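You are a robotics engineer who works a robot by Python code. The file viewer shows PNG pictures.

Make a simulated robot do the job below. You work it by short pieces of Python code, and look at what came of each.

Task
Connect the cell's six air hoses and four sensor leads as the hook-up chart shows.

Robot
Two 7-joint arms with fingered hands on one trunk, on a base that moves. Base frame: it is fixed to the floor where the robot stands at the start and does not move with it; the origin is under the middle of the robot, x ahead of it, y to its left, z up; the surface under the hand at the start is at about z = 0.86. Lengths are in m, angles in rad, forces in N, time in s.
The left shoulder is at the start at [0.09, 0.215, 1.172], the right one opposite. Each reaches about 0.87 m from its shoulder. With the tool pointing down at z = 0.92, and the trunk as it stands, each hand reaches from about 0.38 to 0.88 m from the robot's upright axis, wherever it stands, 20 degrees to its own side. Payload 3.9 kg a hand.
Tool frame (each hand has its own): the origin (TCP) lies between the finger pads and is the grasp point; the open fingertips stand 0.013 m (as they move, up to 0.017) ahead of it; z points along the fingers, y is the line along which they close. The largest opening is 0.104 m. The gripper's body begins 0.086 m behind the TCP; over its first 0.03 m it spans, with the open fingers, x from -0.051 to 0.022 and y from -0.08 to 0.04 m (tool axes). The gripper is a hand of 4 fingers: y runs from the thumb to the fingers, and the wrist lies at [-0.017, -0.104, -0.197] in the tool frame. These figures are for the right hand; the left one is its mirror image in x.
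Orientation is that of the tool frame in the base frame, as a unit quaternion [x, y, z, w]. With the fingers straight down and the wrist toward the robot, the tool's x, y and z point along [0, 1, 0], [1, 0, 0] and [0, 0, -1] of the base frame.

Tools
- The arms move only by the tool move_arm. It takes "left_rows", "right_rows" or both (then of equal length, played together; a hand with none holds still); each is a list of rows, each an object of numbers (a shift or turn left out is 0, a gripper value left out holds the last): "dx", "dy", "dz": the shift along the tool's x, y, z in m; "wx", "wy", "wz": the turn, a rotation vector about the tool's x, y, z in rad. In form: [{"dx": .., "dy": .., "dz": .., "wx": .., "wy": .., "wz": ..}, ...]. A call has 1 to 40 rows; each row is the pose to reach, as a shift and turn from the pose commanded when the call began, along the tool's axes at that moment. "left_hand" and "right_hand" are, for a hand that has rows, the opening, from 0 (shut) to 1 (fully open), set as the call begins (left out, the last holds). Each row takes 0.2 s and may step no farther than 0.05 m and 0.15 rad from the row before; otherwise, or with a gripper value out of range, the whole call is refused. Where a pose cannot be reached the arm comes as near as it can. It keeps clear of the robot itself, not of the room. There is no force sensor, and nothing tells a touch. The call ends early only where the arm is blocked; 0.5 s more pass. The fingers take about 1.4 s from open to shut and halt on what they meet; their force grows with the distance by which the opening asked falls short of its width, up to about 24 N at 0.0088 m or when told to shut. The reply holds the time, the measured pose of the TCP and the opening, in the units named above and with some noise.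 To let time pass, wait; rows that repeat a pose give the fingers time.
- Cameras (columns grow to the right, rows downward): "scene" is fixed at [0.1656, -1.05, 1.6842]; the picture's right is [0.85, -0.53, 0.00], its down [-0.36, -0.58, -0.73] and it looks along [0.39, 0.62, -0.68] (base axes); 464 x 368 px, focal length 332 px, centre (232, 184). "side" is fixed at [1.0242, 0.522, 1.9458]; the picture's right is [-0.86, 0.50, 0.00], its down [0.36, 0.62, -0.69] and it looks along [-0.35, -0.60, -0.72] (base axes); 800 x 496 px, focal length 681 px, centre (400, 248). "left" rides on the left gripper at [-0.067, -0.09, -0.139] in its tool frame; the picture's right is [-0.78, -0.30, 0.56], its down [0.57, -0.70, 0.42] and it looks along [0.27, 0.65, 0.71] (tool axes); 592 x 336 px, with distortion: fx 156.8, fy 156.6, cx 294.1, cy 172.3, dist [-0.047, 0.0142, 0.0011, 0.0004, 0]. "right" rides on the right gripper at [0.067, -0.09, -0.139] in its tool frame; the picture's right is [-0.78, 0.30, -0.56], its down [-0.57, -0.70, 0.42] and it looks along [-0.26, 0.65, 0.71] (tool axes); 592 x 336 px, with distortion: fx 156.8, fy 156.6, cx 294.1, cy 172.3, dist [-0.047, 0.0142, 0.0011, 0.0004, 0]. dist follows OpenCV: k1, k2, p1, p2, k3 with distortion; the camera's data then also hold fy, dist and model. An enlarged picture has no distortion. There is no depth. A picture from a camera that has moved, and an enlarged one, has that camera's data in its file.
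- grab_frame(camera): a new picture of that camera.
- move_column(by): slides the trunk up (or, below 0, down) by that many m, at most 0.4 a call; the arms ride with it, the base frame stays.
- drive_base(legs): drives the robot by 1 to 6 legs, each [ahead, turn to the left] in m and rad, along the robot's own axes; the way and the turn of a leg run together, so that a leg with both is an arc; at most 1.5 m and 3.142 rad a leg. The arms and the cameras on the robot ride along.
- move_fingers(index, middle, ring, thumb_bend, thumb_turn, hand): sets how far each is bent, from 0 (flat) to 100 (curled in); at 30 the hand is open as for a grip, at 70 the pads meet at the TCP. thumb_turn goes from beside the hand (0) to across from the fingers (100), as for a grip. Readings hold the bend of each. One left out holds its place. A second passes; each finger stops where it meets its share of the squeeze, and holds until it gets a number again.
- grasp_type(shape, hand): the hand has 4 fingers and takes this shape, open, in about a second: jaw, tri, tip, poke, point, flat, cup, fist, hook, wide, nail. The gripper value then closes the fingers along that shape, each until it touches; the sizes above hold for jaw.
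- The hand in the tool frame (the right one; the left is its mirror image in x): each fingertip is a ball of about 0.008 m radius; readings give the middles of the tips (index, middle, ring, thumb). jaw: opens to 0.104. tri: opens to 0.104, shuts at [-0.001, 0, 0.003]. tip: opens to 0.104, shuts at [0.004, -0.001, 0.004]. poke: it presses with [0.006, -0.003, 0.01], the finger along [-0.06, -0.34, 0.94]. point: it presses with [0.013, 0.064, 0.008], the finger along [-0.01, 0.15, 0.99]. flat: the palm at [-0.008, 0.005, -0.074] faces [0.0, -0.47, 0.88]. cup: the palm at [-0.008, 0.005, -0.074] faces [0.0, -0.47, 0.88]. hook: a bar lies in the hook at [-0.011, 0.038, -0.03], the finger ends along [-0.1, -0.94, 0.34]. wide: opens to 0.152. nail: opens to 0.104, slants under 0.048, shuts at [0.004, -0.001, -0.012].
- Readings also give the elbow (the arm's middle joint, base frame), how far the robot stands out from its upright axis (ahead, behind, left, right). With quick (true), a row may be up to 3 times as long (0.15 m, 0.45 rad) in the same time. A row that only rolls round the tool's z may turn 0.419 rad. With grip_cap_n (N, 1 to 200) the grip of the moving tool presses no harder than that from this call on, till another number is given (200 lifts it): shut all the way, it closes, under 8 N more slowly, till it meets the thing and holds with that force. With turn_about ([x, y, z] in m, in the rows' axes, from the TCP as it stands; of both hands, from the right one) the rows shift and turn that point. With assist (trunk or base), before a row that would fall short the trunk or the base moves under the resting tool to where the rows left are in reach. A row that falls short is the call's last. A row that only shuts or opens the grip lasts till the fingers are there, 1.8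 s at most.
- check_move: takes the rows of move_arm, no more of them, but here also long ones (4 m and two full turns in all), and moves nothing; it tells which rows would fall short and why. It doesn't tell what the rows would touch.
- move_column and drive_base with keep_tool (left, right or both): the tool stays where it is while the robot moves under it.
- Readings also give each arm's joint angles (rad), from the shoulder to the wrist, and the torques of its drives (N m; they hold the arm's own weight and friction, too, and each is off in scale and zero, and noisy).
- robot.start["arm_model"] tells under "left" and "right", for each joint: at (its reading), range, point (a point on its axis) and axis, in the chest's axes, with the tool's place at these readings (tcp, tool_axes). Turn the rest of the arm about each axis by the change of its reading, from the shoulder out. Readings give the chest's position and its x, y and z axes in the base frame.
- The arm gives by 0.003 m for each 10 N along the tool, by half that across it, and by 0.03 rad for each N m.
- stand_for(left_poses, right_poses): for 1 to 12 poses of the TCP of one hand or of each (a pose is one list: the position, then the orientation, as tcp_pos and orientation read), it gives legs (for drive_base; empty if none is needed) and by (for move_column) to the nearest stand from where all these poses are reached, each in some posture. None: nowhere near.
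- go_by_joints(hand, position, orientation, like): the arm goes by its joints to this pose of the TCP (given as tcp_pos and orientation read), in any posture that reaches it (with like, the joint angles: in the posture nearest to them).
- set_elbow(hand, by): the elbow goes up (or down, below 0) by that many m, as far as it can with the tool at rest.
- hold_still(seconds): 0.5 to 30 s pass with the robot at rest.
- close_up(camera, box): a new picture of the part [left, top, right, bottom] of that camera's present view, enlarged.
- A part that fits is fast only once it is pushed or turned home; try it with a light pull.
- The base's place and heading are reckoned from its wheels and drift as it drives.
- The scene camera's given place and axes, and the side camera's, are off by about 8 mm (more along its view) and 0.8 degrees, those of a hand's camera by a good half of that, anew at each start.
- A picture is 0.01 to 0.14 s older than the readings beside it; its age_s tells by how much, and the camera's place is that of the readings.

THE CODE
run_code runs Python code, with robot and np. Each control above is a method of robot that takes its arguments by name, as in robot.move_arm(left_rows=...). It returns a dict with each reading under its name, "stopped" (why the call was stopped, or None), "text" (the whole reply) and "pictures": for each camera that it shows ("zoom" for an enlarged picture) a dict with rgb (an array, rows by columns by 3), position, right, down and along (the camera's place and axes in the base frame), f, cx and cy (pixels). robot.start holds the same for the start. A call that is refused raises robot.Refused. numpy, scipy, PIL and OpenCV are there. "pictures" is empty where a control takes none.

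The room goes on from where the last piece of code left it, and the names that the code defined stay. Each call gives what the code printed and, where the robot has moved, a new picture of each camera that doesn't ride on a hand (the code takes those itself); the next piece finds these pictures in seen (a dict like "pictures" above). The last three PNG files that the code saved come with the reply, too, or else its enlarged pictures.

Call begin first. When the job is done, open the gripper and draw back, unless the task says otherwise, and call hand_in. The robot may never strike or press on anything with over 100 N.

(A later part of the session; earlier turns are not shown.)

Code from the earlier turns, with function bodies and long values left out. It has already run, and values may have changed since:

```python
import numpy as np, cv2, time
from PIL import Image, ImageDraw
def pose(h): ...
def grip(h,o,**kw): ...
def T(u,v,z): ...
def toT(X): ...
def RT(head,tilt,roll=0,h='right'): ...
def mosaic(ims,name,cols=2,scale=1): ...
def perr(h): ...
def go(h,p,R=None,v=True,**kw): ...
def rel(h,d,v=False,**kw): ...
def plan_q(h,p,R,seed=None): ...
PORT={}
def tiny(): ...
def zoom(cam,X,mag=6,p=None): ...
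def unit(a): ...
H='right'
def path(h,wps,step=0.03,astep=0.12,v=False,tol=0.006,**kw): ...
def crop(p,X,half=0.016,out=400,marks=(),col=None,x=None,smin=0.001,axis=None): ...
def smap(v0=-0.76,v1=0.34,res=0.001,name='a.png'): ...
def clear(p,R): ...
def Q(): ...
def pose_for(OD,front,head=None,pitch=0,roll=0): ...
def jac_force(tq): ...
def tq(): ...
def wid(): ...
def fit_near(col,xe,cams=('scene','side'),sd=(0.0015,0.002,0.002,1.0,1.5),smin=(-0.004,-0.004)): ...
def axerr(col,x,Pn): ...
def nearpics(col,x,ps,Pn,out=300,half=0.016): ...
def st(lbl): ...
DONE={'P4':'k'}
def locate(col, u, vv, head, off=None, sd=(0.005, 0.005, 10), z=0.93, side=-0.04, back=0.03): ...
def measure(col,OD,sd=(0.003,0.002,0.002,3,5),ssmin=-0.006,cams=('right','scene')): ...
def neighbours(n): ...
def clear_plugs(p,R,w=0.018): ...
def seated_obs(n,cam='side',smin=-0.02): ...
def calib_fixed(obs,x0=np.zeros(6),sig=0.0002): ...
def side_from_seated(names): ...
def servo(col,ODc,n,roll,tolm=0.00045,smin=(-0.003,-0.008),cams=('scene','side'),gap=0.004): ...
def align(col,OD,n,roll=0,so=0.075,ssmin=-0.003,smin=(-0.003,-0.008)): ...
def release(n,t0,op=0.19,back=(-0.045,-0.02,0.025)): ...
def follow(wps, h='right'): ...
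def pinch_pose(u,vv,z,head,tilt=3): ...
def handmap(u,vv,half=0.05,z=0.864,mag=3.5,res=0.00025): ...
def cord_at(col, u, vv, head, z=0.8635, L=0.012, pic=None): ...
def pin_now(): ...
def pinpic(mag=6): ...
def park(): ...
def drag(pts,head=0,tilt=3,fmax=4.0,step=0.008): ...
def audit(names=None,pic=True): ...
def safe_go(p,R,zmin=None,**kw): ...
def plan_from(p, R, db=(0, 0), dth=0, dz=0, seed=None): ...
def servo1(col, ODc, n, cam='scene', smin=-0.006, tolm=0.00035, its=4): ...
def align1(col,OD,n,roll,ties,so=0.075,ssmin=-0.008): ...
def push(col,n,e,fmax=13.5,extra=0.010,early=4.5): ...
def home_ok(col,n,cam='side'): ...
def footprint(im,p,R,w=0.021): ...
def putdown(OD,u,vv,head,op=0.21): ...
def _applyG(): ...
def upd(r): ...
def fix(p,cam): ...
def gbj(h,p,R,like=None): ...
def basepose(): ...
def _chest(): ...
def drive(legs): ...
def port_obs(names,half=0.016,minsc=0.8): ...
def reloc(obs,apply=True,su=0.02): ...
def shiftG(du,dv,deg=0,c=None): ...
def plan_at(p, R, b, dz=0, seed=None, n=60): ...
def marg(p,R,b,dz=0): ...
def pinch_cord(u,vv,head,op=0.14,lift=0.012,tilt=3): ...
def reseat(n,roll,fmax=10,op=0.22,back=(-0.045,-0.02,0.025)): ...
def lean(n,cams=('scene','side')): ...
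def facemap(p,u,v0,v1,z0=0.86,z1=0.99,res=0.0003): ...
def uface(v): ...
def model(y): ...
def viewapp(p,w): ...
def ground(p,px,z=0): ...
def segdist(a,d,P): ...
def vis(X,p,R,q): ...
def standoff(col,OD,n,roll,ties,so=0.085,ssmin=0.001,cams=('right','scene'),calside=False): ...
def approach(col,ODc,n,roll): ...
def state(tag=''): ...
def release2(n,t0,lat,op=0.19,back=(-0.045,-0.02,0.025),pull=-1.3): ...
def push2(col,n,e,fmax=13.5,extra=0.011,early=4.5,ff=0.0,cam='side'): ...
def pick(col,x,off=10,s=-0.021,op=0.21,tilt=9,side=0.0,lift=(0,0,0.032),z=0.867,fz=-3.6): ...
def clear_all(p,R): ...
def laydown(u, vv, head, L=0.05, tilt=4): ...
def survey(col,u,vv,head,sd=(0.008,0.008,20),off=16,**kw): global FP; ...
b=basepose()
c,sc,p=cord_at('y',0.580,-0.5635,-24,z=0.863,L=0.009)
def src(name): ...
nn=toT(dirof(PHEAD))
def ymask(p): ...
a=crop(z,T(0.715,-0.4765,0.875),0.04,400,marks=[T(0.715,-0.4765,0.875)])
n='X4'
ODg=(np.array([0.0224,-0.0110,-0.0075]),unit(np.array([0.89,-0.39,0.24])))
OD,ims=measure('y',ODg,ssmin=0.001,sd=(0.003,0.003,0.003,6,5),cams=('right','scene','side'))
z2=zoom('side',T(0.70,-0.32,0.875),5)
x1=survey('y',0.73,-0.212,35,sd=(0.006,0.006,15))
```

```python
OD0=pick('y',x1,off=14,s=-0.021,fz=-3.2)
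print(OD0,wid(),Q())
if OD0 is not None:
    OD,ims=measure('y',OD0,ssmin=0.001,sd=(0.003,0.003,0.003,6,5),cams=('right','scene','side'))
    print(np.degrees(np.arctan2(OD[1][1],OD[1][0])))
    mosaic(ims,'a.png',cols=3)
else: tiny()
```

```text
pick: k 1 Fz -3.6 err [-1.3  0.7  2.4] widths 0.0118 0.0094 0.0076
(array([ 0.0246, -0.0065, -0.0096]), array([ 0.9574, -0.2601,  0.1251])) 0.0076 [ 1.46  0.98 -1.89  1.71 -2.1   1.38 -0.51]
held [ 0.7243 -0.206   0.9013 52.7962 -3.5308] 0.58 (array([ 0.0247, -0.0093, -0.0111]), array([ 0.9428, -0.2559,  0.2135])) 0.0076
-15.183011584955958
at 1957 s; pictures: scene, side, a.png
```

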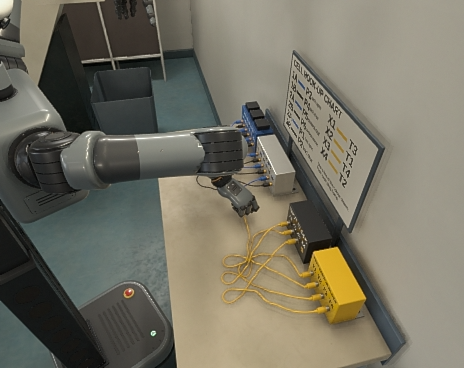

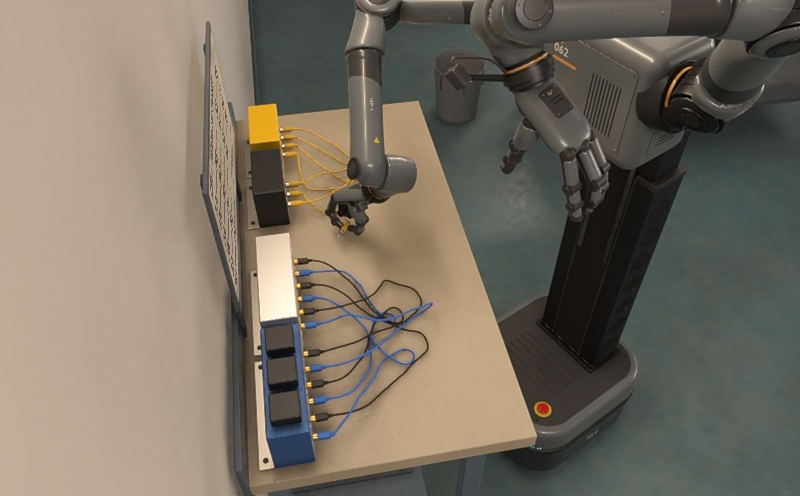

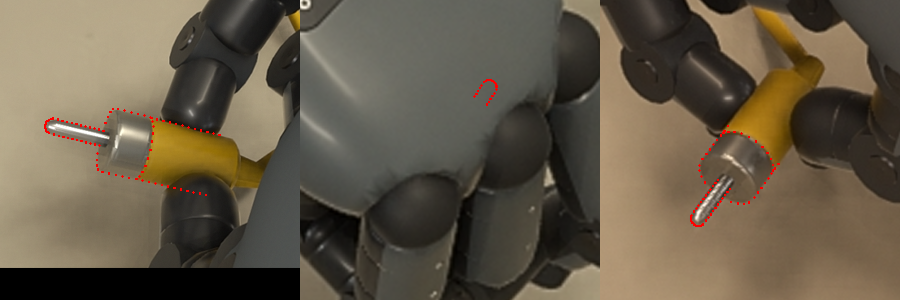

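```python
path(H,[pose_for(OD,[0.725,-0.24,0.93],40),pose_for(OD,[0.73,-0.31,0.945],20),pose_for(OD,[0.745,-0.38,0.945],5,roll=-5),pose_for(OD,[0.76,-0.445,0.94],0,roll=-10)],step=0.01,astep=0.07)
OD,ims=measure('y',OD,ssmin=0.001,sd=(0.002,0.002,0.002,4,3),cams=('right','scene','side'))
print(np.degrees(np.arctan2(OD[1][1],OD[1][0])))
for r in (20,25,30): print(r,clear(*pose_for(OD,PORT[n],roll=r)),clear_plugs(*pose_for(OD,PORT[n],roll=r)))
mosaic(ims,'a.png',cols=3)
```

```text
held [ 0.7589 -0.446   0.9376  1.0606 -0.359 ] 0.67 (array([ 0.0235, -0.0088, -0.0083]), array([ 0.9372, -0.275 ,  0.2148])) 0.0062
-16.352346340755076
20 (0.0057, 6) (0.0018, 22, 'X3')
25 (0.0057, 6) (0.0039, 22, 'X3')
30 (0.0057, 6) (0.0061, 22, 'X3')
at 1963 s; pictures: scene, side, a.png
```

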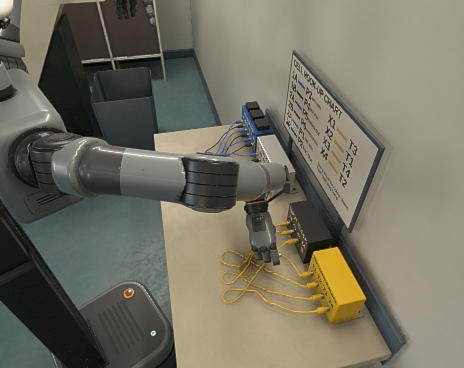

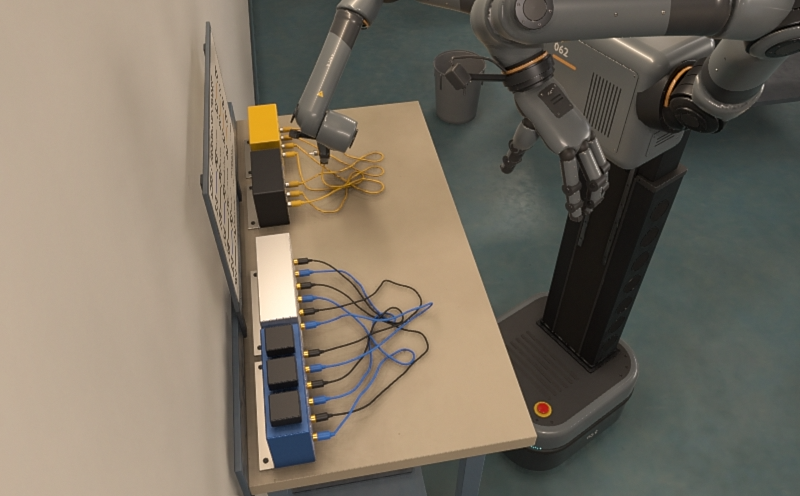

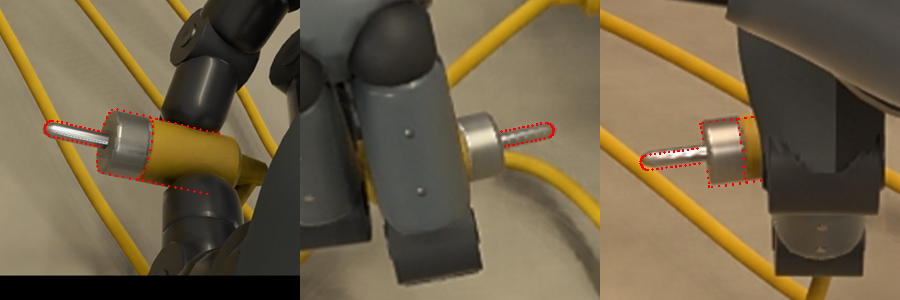

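```python
print(src('cam_on_ports')[1])
ROLL=27
t0=tq()
path(H,[pose_for(OD,[0.765,-0.445,0.93],roll=ROLL),pose_for(OD,[0.768,-0.443,0.905],roll=ROLL)],step=0.008,astep=0.08)
go(H,*pose_for(OD,PORT[n]-0.07*nn,roll=ROLL),step=0.006,v=False)
OD,ODc,ims=standoff('y',OD,n,ROLL,['X4'],so=0.07,cams=('right','side'))
z2=zoom('side',T(0.77,-0.42,0.89),6)
mosaic(ims+[crop(z2,T(0.77,-0.42,0.89),0.07,300)],'a.png',cols=3)
```

```text
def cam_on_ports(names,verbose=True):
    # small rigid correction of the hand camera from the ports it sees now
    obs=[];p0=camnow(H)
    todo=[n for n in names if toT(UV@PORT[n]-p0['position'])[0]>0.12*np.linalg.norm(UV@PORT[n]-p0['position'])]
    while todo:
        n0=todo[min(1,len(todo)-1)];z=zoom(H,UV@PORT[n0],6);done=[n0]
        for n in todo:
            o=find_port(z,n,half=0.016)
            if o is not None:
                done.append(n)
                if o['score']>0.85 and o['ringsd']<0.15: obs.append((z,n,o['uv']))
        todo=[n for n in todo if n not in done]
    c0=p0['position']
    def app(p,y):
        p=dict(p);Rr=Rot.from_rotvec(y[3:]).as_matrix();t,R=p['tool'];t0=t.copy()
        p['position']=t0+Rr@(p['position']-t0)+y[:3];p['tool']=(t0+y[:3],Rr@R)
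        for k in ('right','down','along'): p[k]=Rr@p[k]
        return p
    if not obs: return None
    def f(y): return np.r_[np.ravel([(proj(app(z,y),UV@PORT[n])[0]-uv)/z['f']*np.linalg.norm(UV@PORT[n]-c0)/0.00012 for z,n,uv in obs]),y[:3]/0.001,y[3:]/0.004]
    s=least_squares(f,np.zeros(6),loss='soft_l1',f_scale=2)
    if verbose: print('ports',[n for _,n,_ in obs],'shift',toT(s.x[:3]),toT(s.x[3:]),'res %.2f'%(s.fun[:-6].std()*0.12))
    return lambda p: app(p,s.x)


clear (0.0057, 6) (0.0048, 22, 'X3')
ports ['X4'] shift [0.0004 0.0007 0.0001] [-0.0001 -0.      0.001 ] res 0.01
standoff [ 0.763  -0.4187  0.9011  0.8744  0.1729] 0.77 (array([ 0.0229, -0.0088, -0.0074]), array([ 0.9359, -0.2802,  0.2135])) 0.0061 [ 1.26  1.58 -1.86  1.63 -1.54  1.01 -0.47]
at 1967 s; pictures: scene, side, a.png
```

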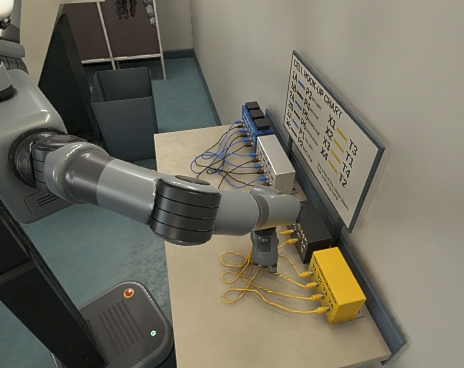

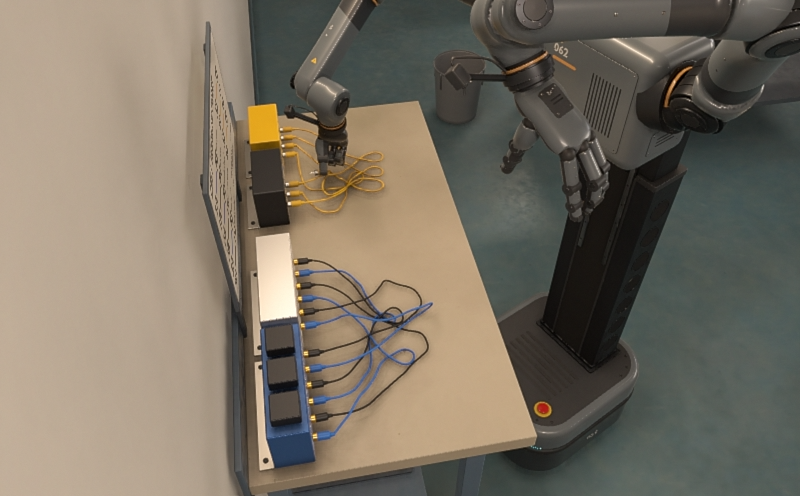

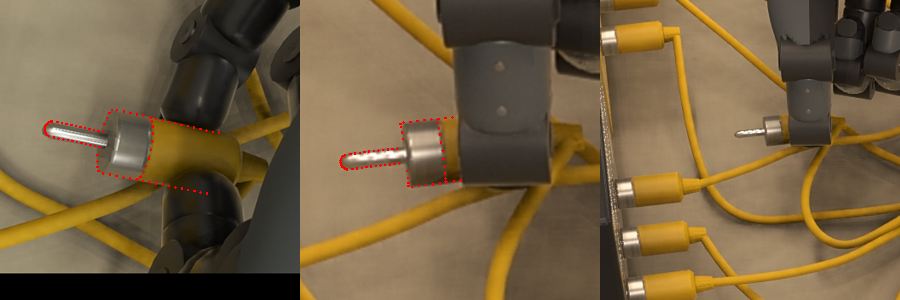

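```python
approach('y',ODc,n,ROLL); ODc,e,i2=servo1('y',ODc,n,'side',smin=-0.006,tolm=0.0003)
z2=zoom('side',T(0.80,-0.42,0.89),6)
print(wid(),perr(H));mosaic(i2+[crop(z2,T(0.80,-0.42,0.89),0.05,300)],'a.png',cols=3)
```

```text
near1 0.74 [-1.1   0.05 -0.07] [-5.1   0.06 -0.07]
0.0061 (array([ 0.0004,  0.001 , -0.0004]), array([ 0.0007, -0.0034, -0.0027]))
at 1970 s; pictures: scene, side, a.png
```

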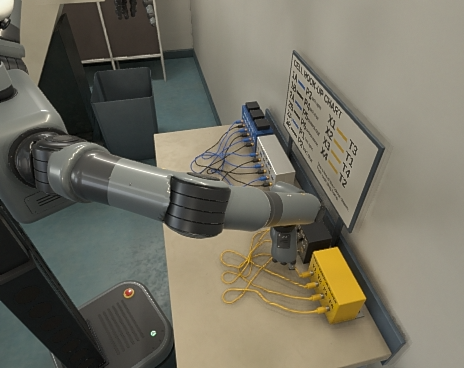

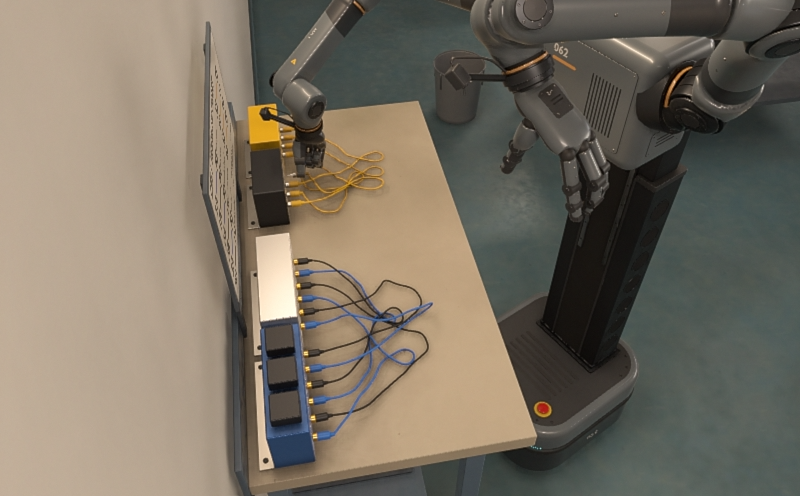

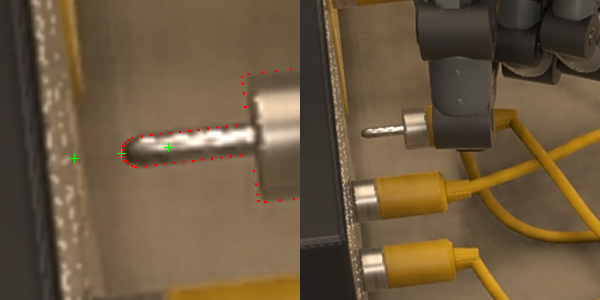

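```python
t0,lat=push2('y',n,e,ff=0.00012,cam='side',extra=0.012)
```

```text
push -3:-0.1(0.0/0.0) -1:-0.5(0.0/0.0) 1:-0.5(0.0/-0.2) 3:0.2(0.1/-1.2) 5:1.9(0.6/-1.2) 7:2.6(1.2/-1.6) 9:2.5(1.9/-1.1) 11:4.8(2.2/-1.0) 13:6.3(2.8/-0.1) 15:8.6(3.0/-2.1) 17:10.8(4.0/-0.4) 19:11.5(4.5/-0.8) 21:9.4(4.8/0.6) 23:12.1(4.3/0.6) 25:14.6(4.5/-0.0) F [14.6  3.4 -1.5] [-0.0091 -0.0035 -0.0006] 0.0048
at 1978 s; pictures: scene, side, b.png
```

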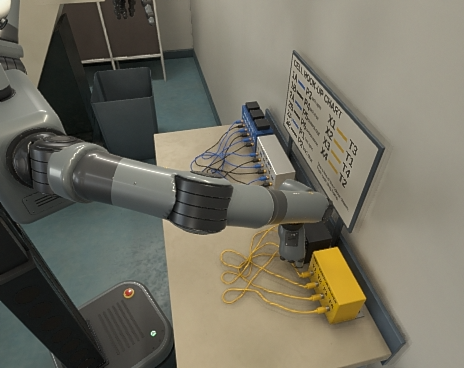

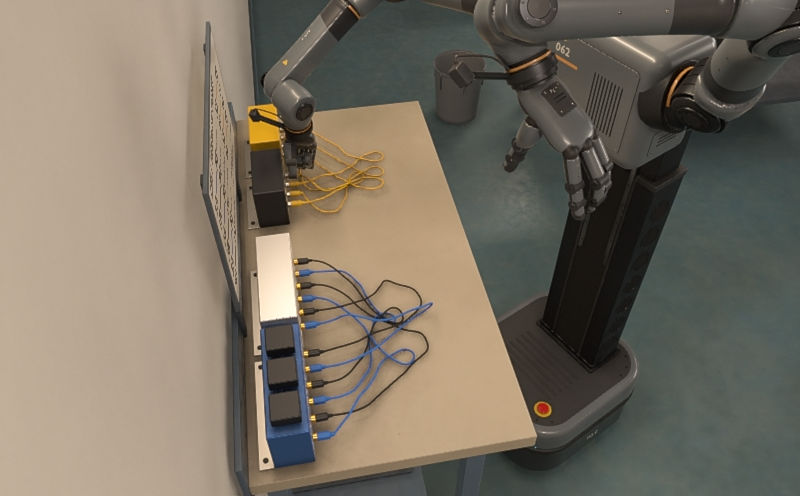

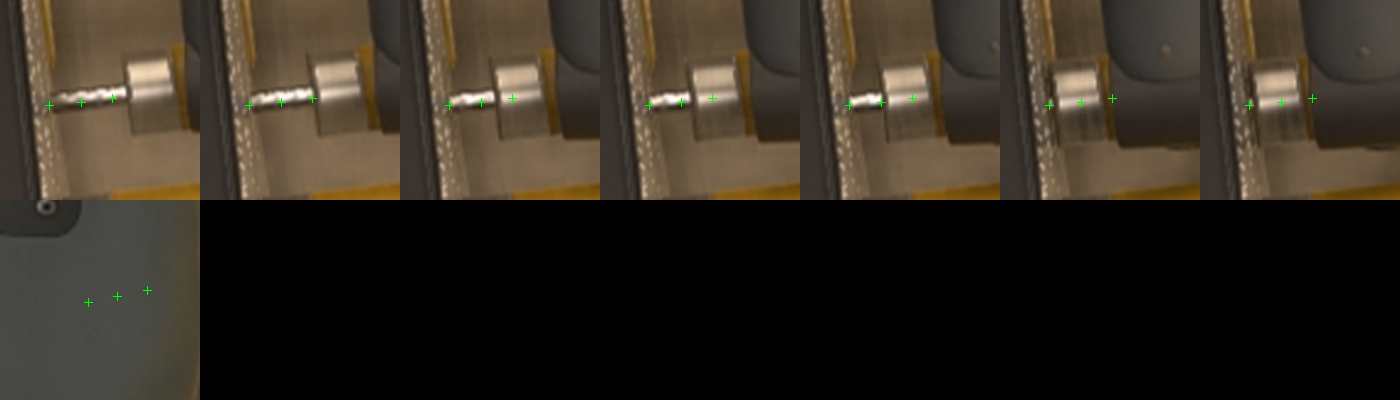

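```python
release2(n,t0,lat,back=(-0.035,-0.005,0.04)); DONE[n]='y'; audit(['X1','X2','X3','X4'])
```

```text
pull [[5.5, 1.3, 0.2], [3.9, 0.6, 0.3], [0.0, 0.3, 0.7], [-2.7, 0.4, 0.3]]
X1 [-0.34 -0.25  0.25] 0.69
X2 [ 0.11 -0.16  0.19] 0.67
X3 [ 0.01 -0.17  0.2 ] 0.68
X4 [-0.49 -0.18  0.19] 0.68
at 1985 s; pictures: scene, side, c.png, a.png
```

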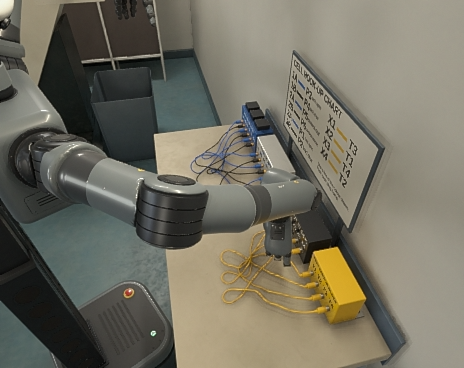

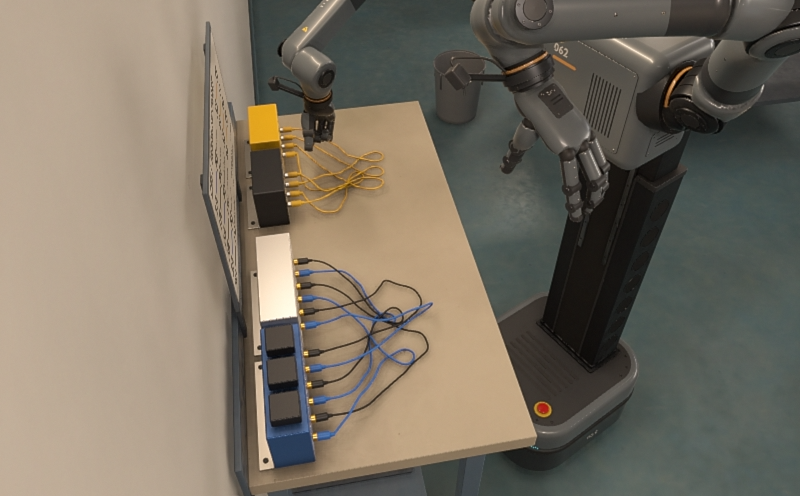

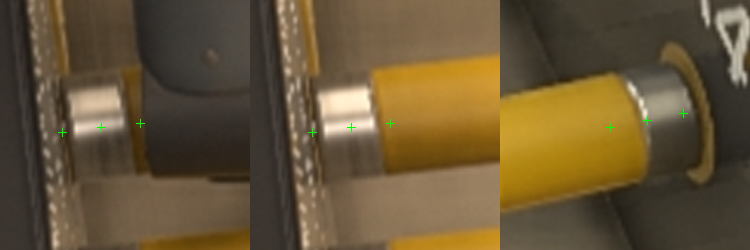

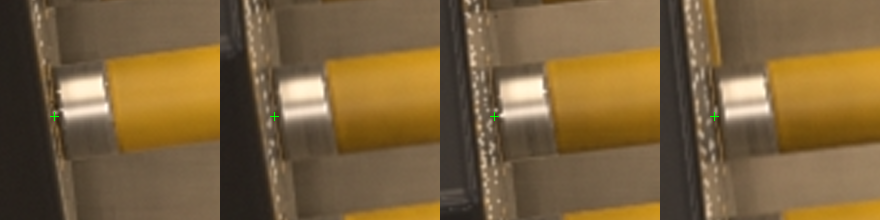

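```python
rel(H,[-0.03,0,0.05],step=0.012)
go(H,T(0.62,-0.70,1.08),RT(-20,8),step=0.025,astep=0.1,v=False)
print(len(DONE),DONE)
order=sorted(DONE,key=lambda k:-PORT[k][1]);print(order)
audit(order)
smap(-0.68,-0.26,0.0005,name='b.png')
smap(-0.20,0.32,0.0005,name='c.png')
```

```text
20 {'P4': 'k', '1B': 'k', 'P5': 'b', '2A': 'b', 'P6': 'k', '2B': 'k', 'P3': 'b', '1A': 'b', '3A': 'b', '3B': 'k', 'P2': 'k', 'P1': 'b', 'T2': 'y', 'T1': 'y', 'X2': 'y', 'T3': 'y', 'X1': 'y', 'T4': 'y', 'X3': 'y', 'X4': 'y'}
['1A', '1B', '2A', '2B', '3A', '3B', 'P1', 'P2', 'P3', 'P4', 'P5', 'P6', 'X1', 'X2', 'X3', 'X4', 'T1', 'T2', 'T3', 'T4']
1A [ 0.04  0.06 -0.03] 0.84
1B [-0.24 -0.49  0.27] 0.78
2A [ 0.12 -0.39  0.24] 0.82
2B [ 0.12 -0.12  0.08] 0.79
3A [ 0.17 -0.16  0.11] 0.82
3B [ 0.02 -0.06  0.04] 0.79
P1 [ 0.11 -0.7   0.54] 0.81
P2 [-0.21 -0.35  0.27] 0.78
P3 [-0.12 -0.06  0.05] 0.79
P4 [-0.09 -0.04  0.03] 0.77
P5 [-0.13 -0.33  0.29] 0.8
P6 [-0.07  0.03 -0.03] 0.81
X1 [-0.33 -0.27  0.28] 0.7
X2 [-0.11 -0.14  0.15] 0.67
X3 [-0.03 -0.15  0.17] 0.68
X4 [-0.5  -0.16  0.17] 0.69
T1 [ 0.02 -0.18  0.23] 0.67
T2 [ 0.04 -0.    0.  ] 0.67
T3 [ 0.13 -0.08  0.12] 0.65
T4 [-0.06 -0.12  0.17] 0.66
at 1989 s; pictures: scene, side, a.png, b.png, c.png
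```

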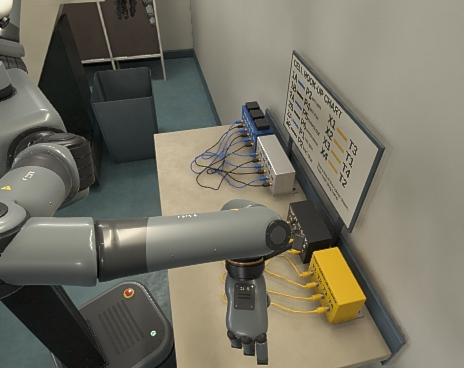

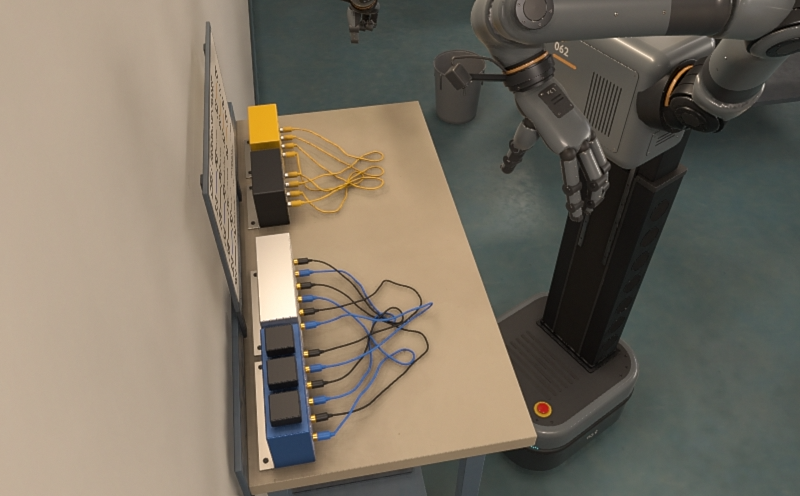

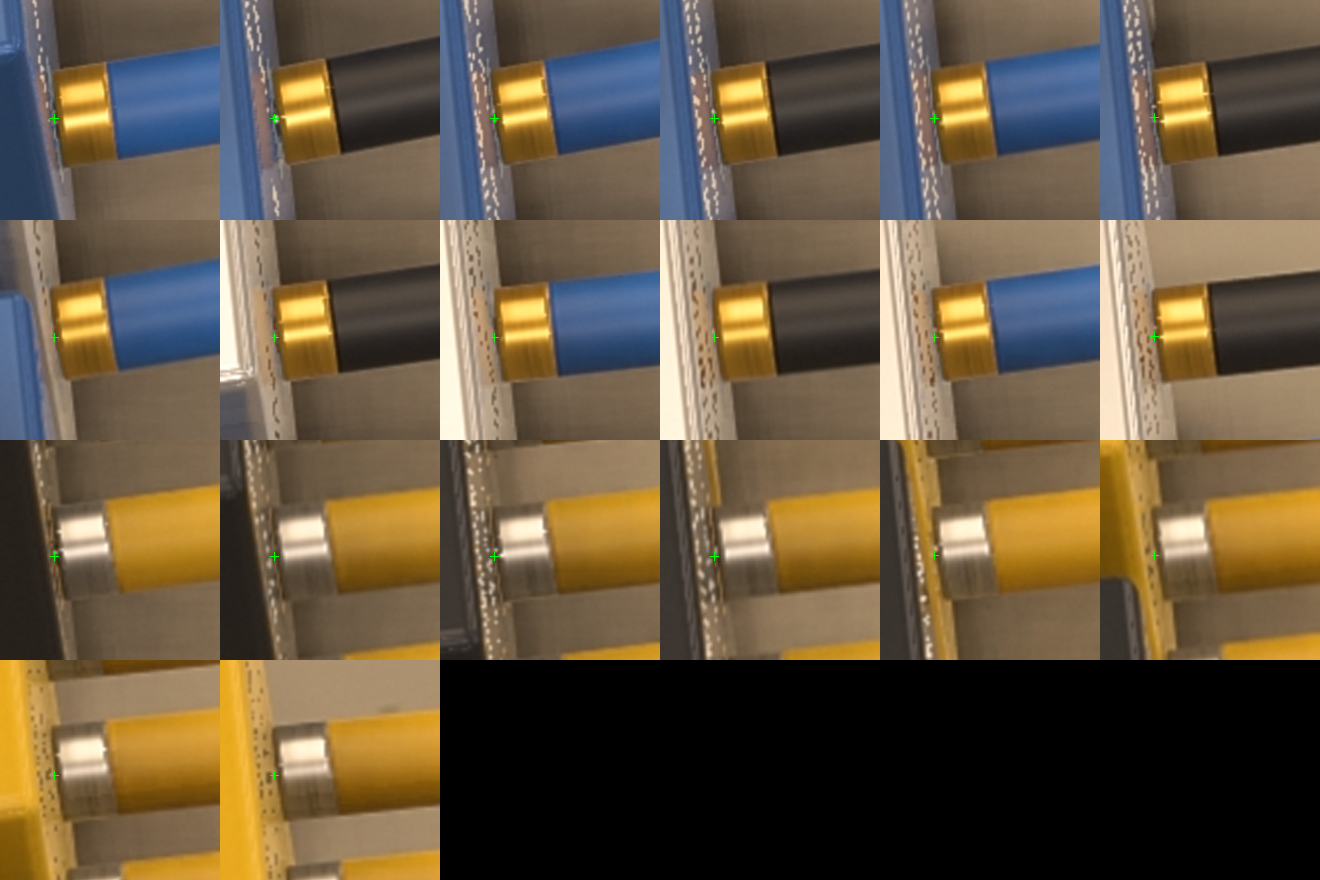

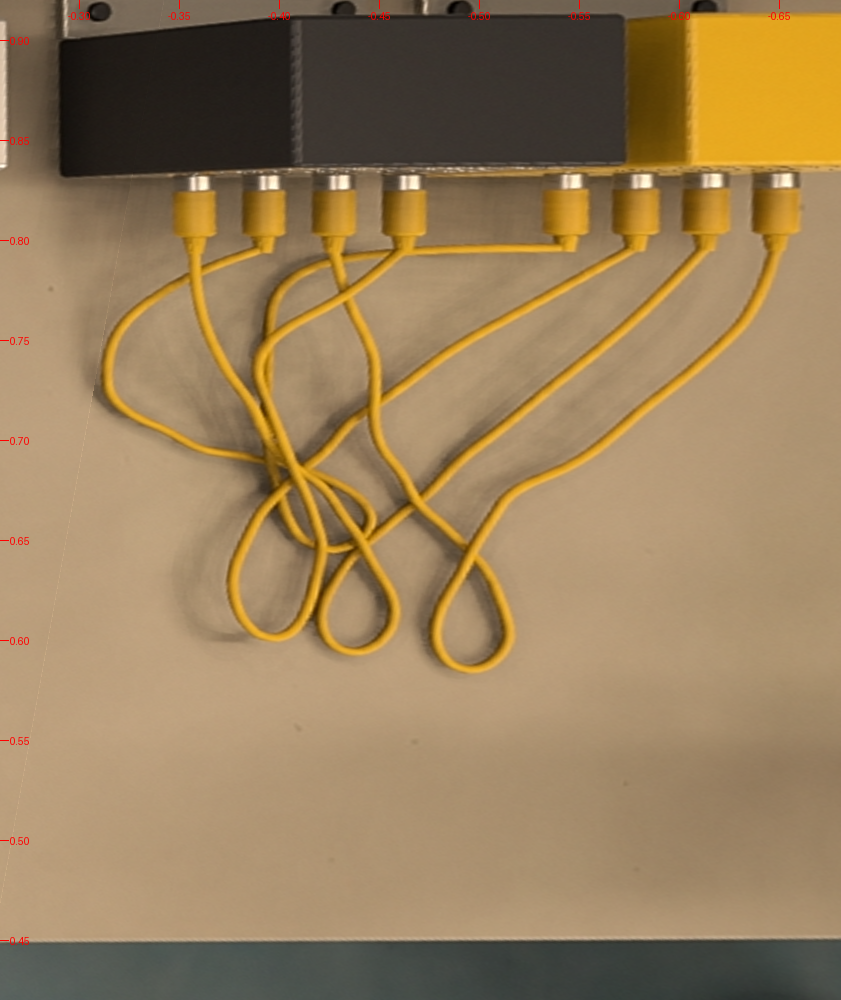

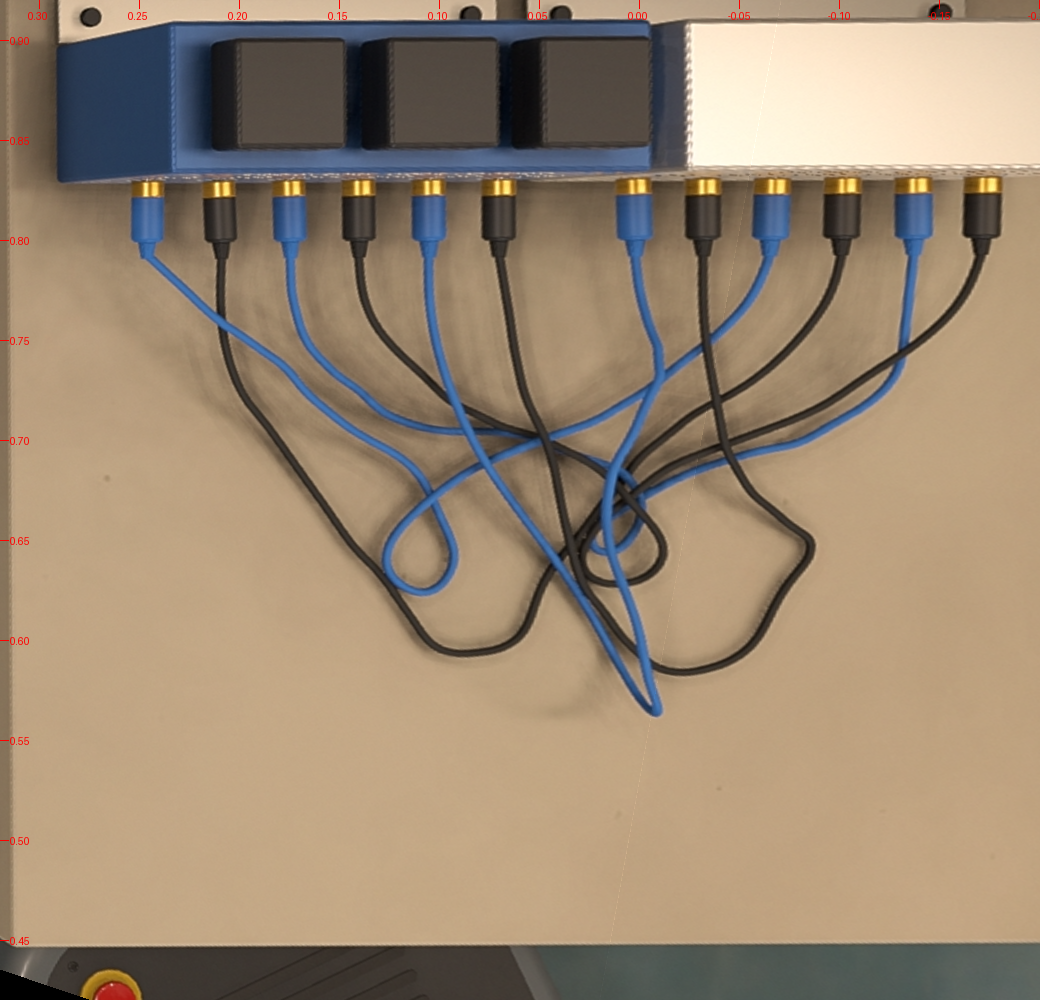

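```python
go(H,T(0.50,-0.62,1.12),RT(-20,8),step=0.025,astep=0.1,v=False)
upd(robot.grasp_type(shape='jaw',hand=H));grip(H,1.0,grip_cap_n=200)
print(Q(),wid(),toT(pose('left')[0]),toT(pose(H)[0]))
a=robot.close_up(camera='scene',box=[275,45,395,235])['pictures']['zoom']['rgb']
b=robot.close_up(camera='scene',box=[225,100,305,200])['pictures']['zoom']['rgb']
c=robot.close_up(camera='scene',box=[265,195,365,330])['pictures']['zoom']['rgb']
Image.fromarray(a).resize((a.shape[1]*2,a.shape[0]*2),Image.BICUBIC).save('a.png')
Image.fromarray(b).resize((b.shape[1]*2,b.shape[0]*2),Image.BICUBIC).save('b.png')
Image.fromarray(c).resize((c.shape[1]*2,c.shape[0]*2),Image.BICUBIC).save('c.png')
```

```text
right SHORT [ 0.0801 -0.0528 -0.0277] [-0.0044  0.0012 -0.0025] at [ 0.5801 -0.6728  1.0923] [1.07, 2.559, -1.491, 2.136, -1.758, 1.489, -0.834]
Traceback (most recent call last):
  File "code281", line 1, in <module>
    go(H,T(0.50,-0.62,1.12),RT(-20,8),step=0.025,astep=0.1,v=False)
    ~~^^^^^^^^^^^^^^^^^^^^^^^^^^^^^^^^^^^^^^^^^^^^^^^^^^^^^^^^^^^^^
Short
at 1991 s; pictures: scene, side
```

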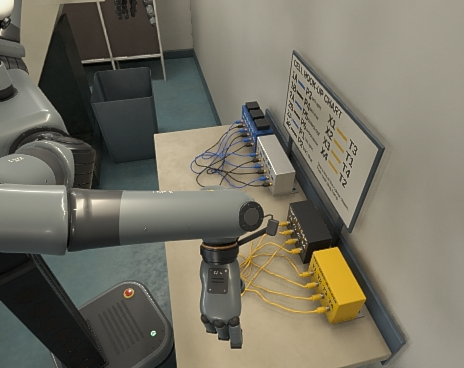

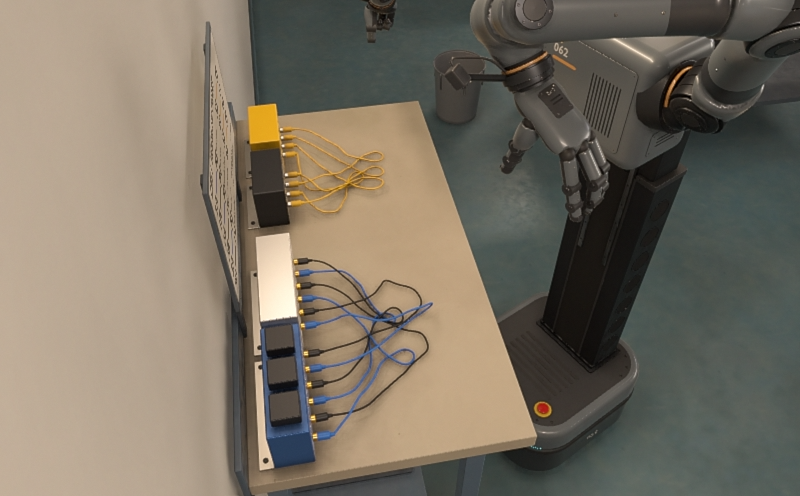

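```python
upd(robot.grasp_type(shape='jaw',hand=H))
r=robot.move_arm(right_rows=[{'dx':0,'dy':0,'dz':-0.03}],right_hand=1.0);upd(r);print(r['text'][:600])
a=robot.close_up(camera='scene',box=[275,45,395,235])['pictures']['zoom']['rgb']
b=robot.close_up(camera='scene',box=[225,100,305,200])['pictures']['zoom']['rgb']
c=robot.close_up(camera='scene',box=[265,195,365,330])['pictures']['zoom']['rgb']
Image.fromarray(a).resize((a.shape[1]*2,a.shape[0]*2),Image.BICUBIC).save('a.png')
Image.fromarray(b).resize((b.shape[1]*2,b.shape[0]*2),Image.BICUBIC).save('b.png')
Image.fromarray(c).resize((c.shape[1]*2,c.shape[0]*2),Image.BICUBIC).save('c.png')
```

```text
clock: 1992.1
left_tcp_pos: [0.5175, 0.0398, 1.3533]
left_orientation: [-0.142, 0.99, -0.001, -0.001]
left_gripper_width: 0.1035
left_shape: jaw
left_bend: [30.0, 30.0, 30.0, 30.0, 98.0]
left_fingertips: [[-0.012, 0.0588, 0.0024], [0.012, 0.0599, 0.0037], [0.0346, 0.06, -0.0003], [0.0004, -0.0602, 0.0014]]
left_joint angles: [2.627, 1.031, -2.353, 1.393, -1.164, 1.974, -1.077]
left_joint torques: [13.55, -0.4, 5.16, -5.47, 0.2, 0.31, 0.35]
left_elbow: [0.2176, 0.0819, 1.5452]
right_tcp_pos: [0.3185, -0.8263, 1.0942]
right_orientation: [0.938, -0.34, 0.065, 0.026]
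right_gripper_width: 0.096
rig
at 1992 s; pictures: scene, side, a.png, b.png, c.png
```

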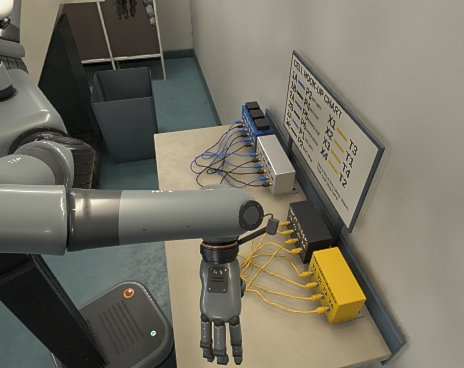

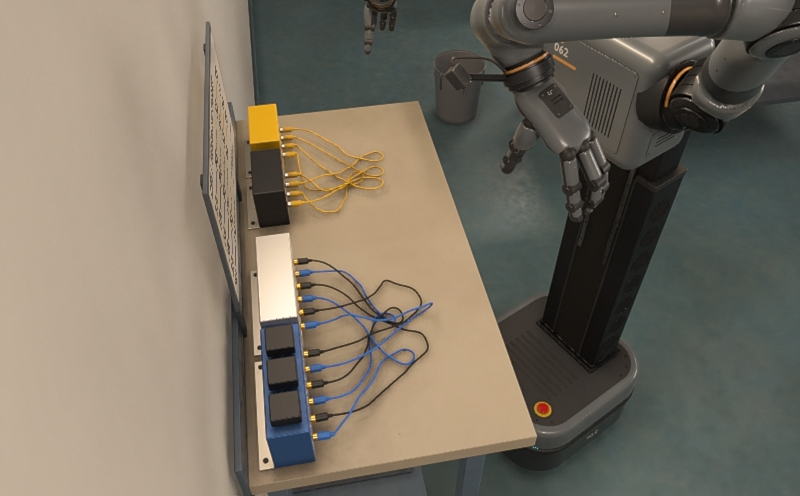

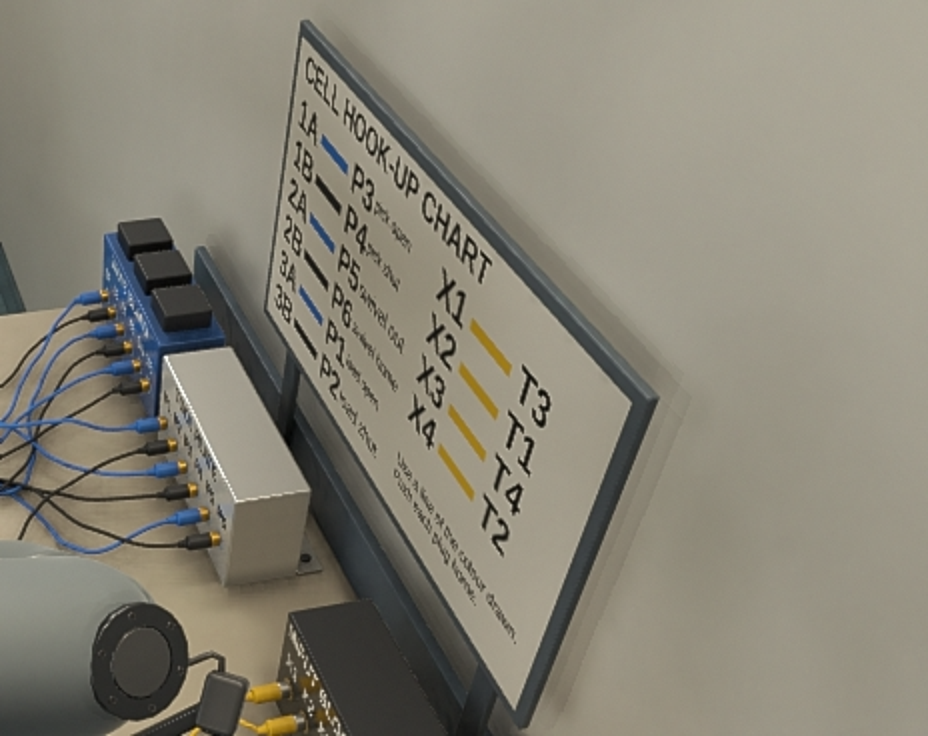

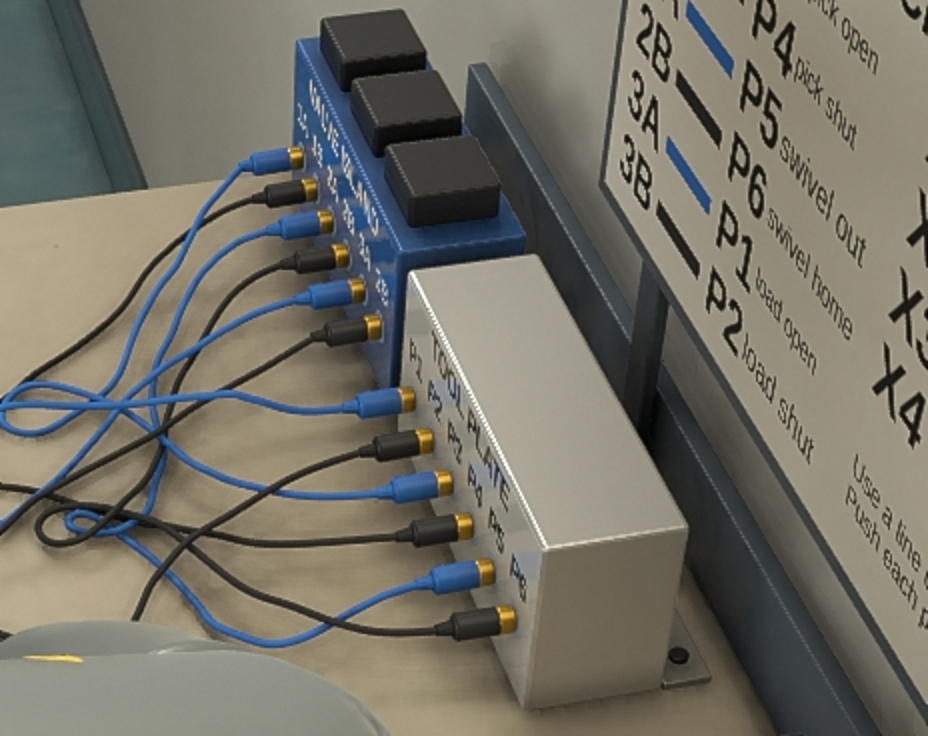

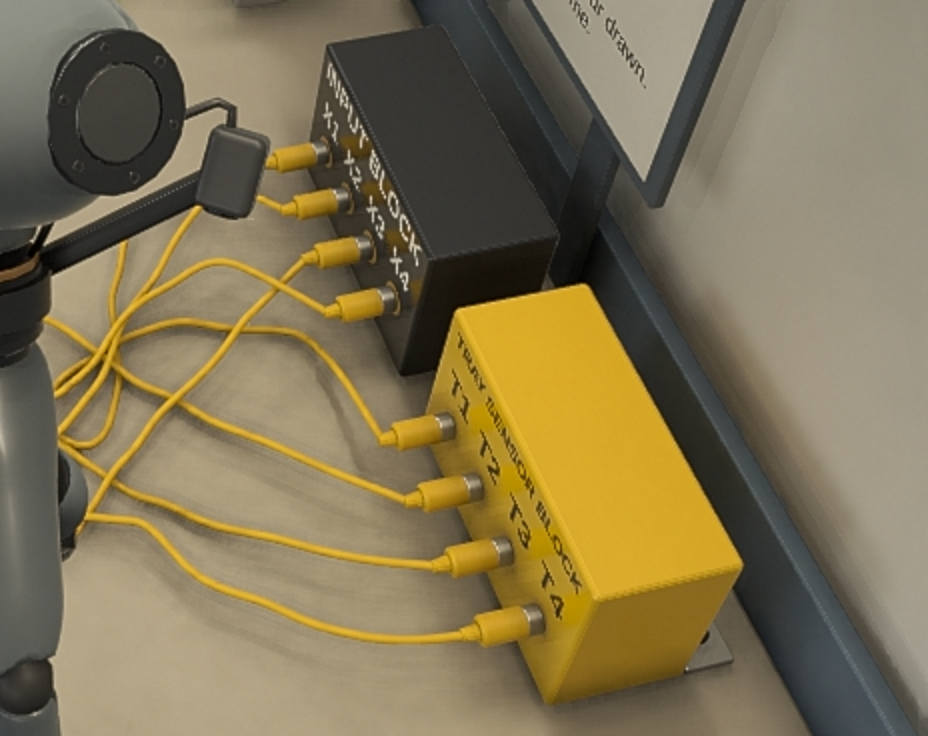

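```python
upd(robot.hold_still(seconds=8));print(wid());audit(order)
```

```text
0.096
1A [ 0.05  0.07 -0.04] 0.84
1B [-0.21 -0.49  0.28] 0.79
2A [ 0.14 -0.4   0.25] 0.82
2B [ 0.12 -0.14  0.1 ] 0.79
3A [ 0.17 -0.16  0.12] 0.82
3B [ 0.01 -0.06  0.04] 0.79
P1 [ 0.11 -0.69  0.54] 0.82
P2 [-0.23 -0.34  0.26] 0.78
P3 [-0.12 -0.06  0.04] 0.8
P4 [-0.06 -0.04  0.04] 0.77
P5 [-0.13 -0.34  0.3 ] 0.8
P6 [-0.04  0.06 -0.06] 0.81
X1 [-0.36 -0.27  0.28] 0.7
X2 [-0.17 -0.15  0.16] 0.67
X3 [ 0.01 -0.15  0.18] 0.68
X4 [-0.51 -0.16  0.17] 0.69
T1 [ 0.01 -0.21  0.26] 0.66
T2 [ 0.04 -0.01  0.01] 0.67
T3 [ 0.14 -0.08  0.11] 0.65
T4 [-0.05 -0.12  0.16] 0.66
at 2015 s; pictures: scene, side, a.png
```

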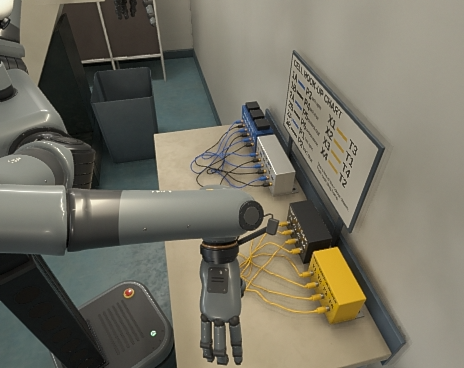

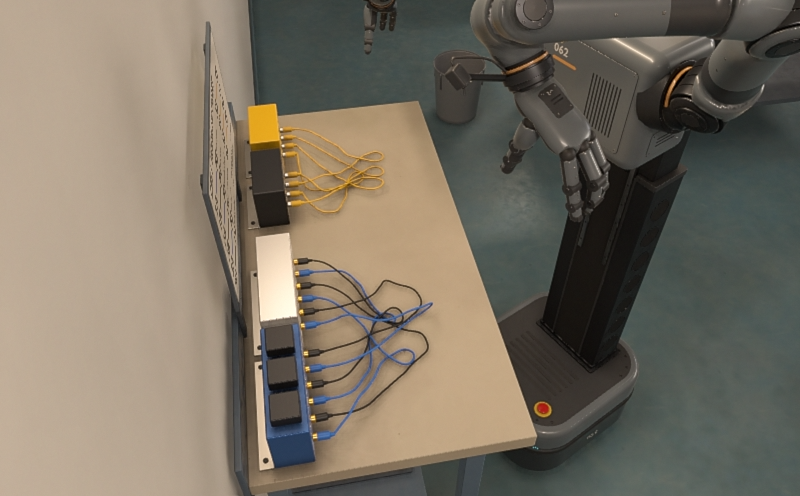

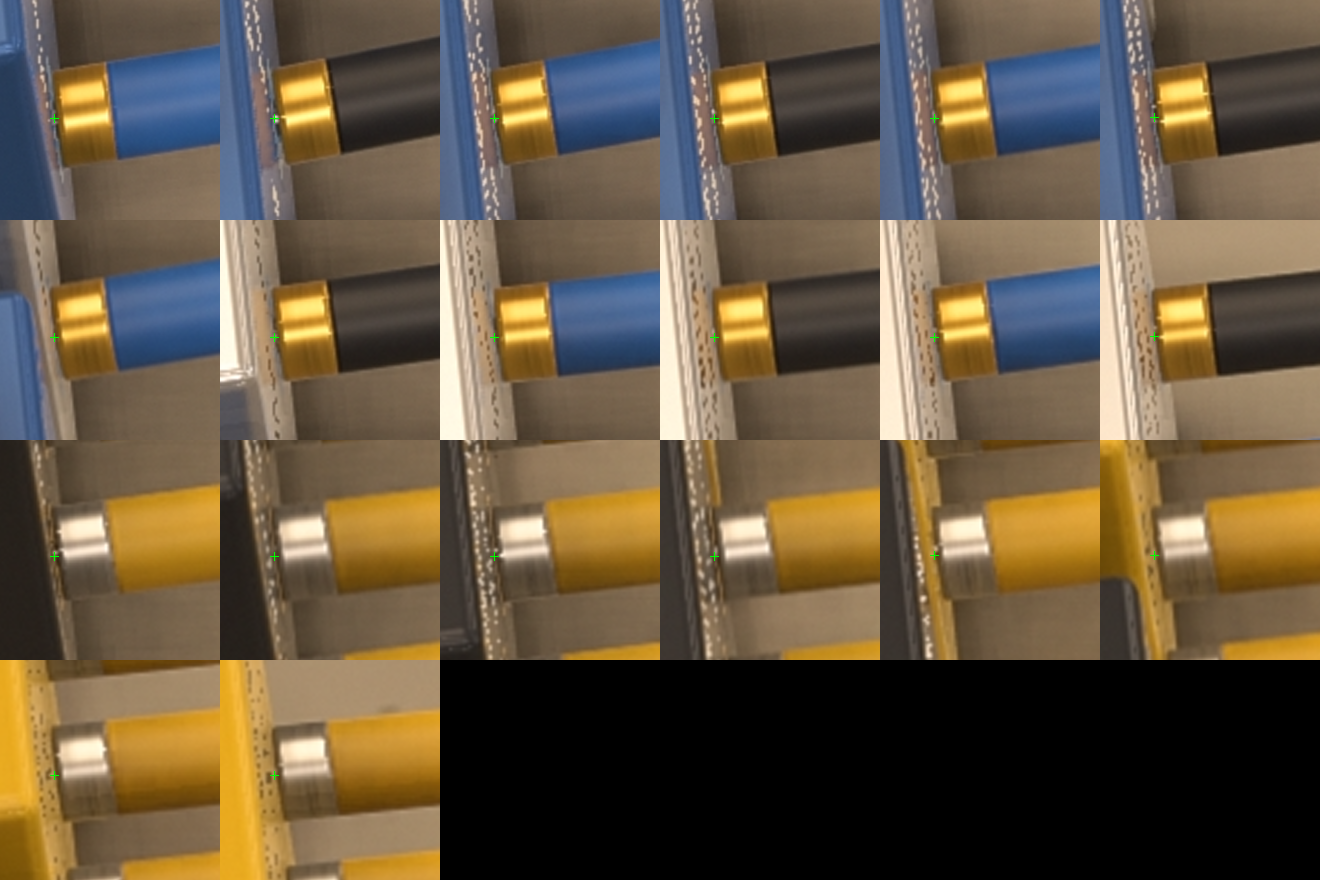

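Request:
hand_in()

```text
Handed in.
```

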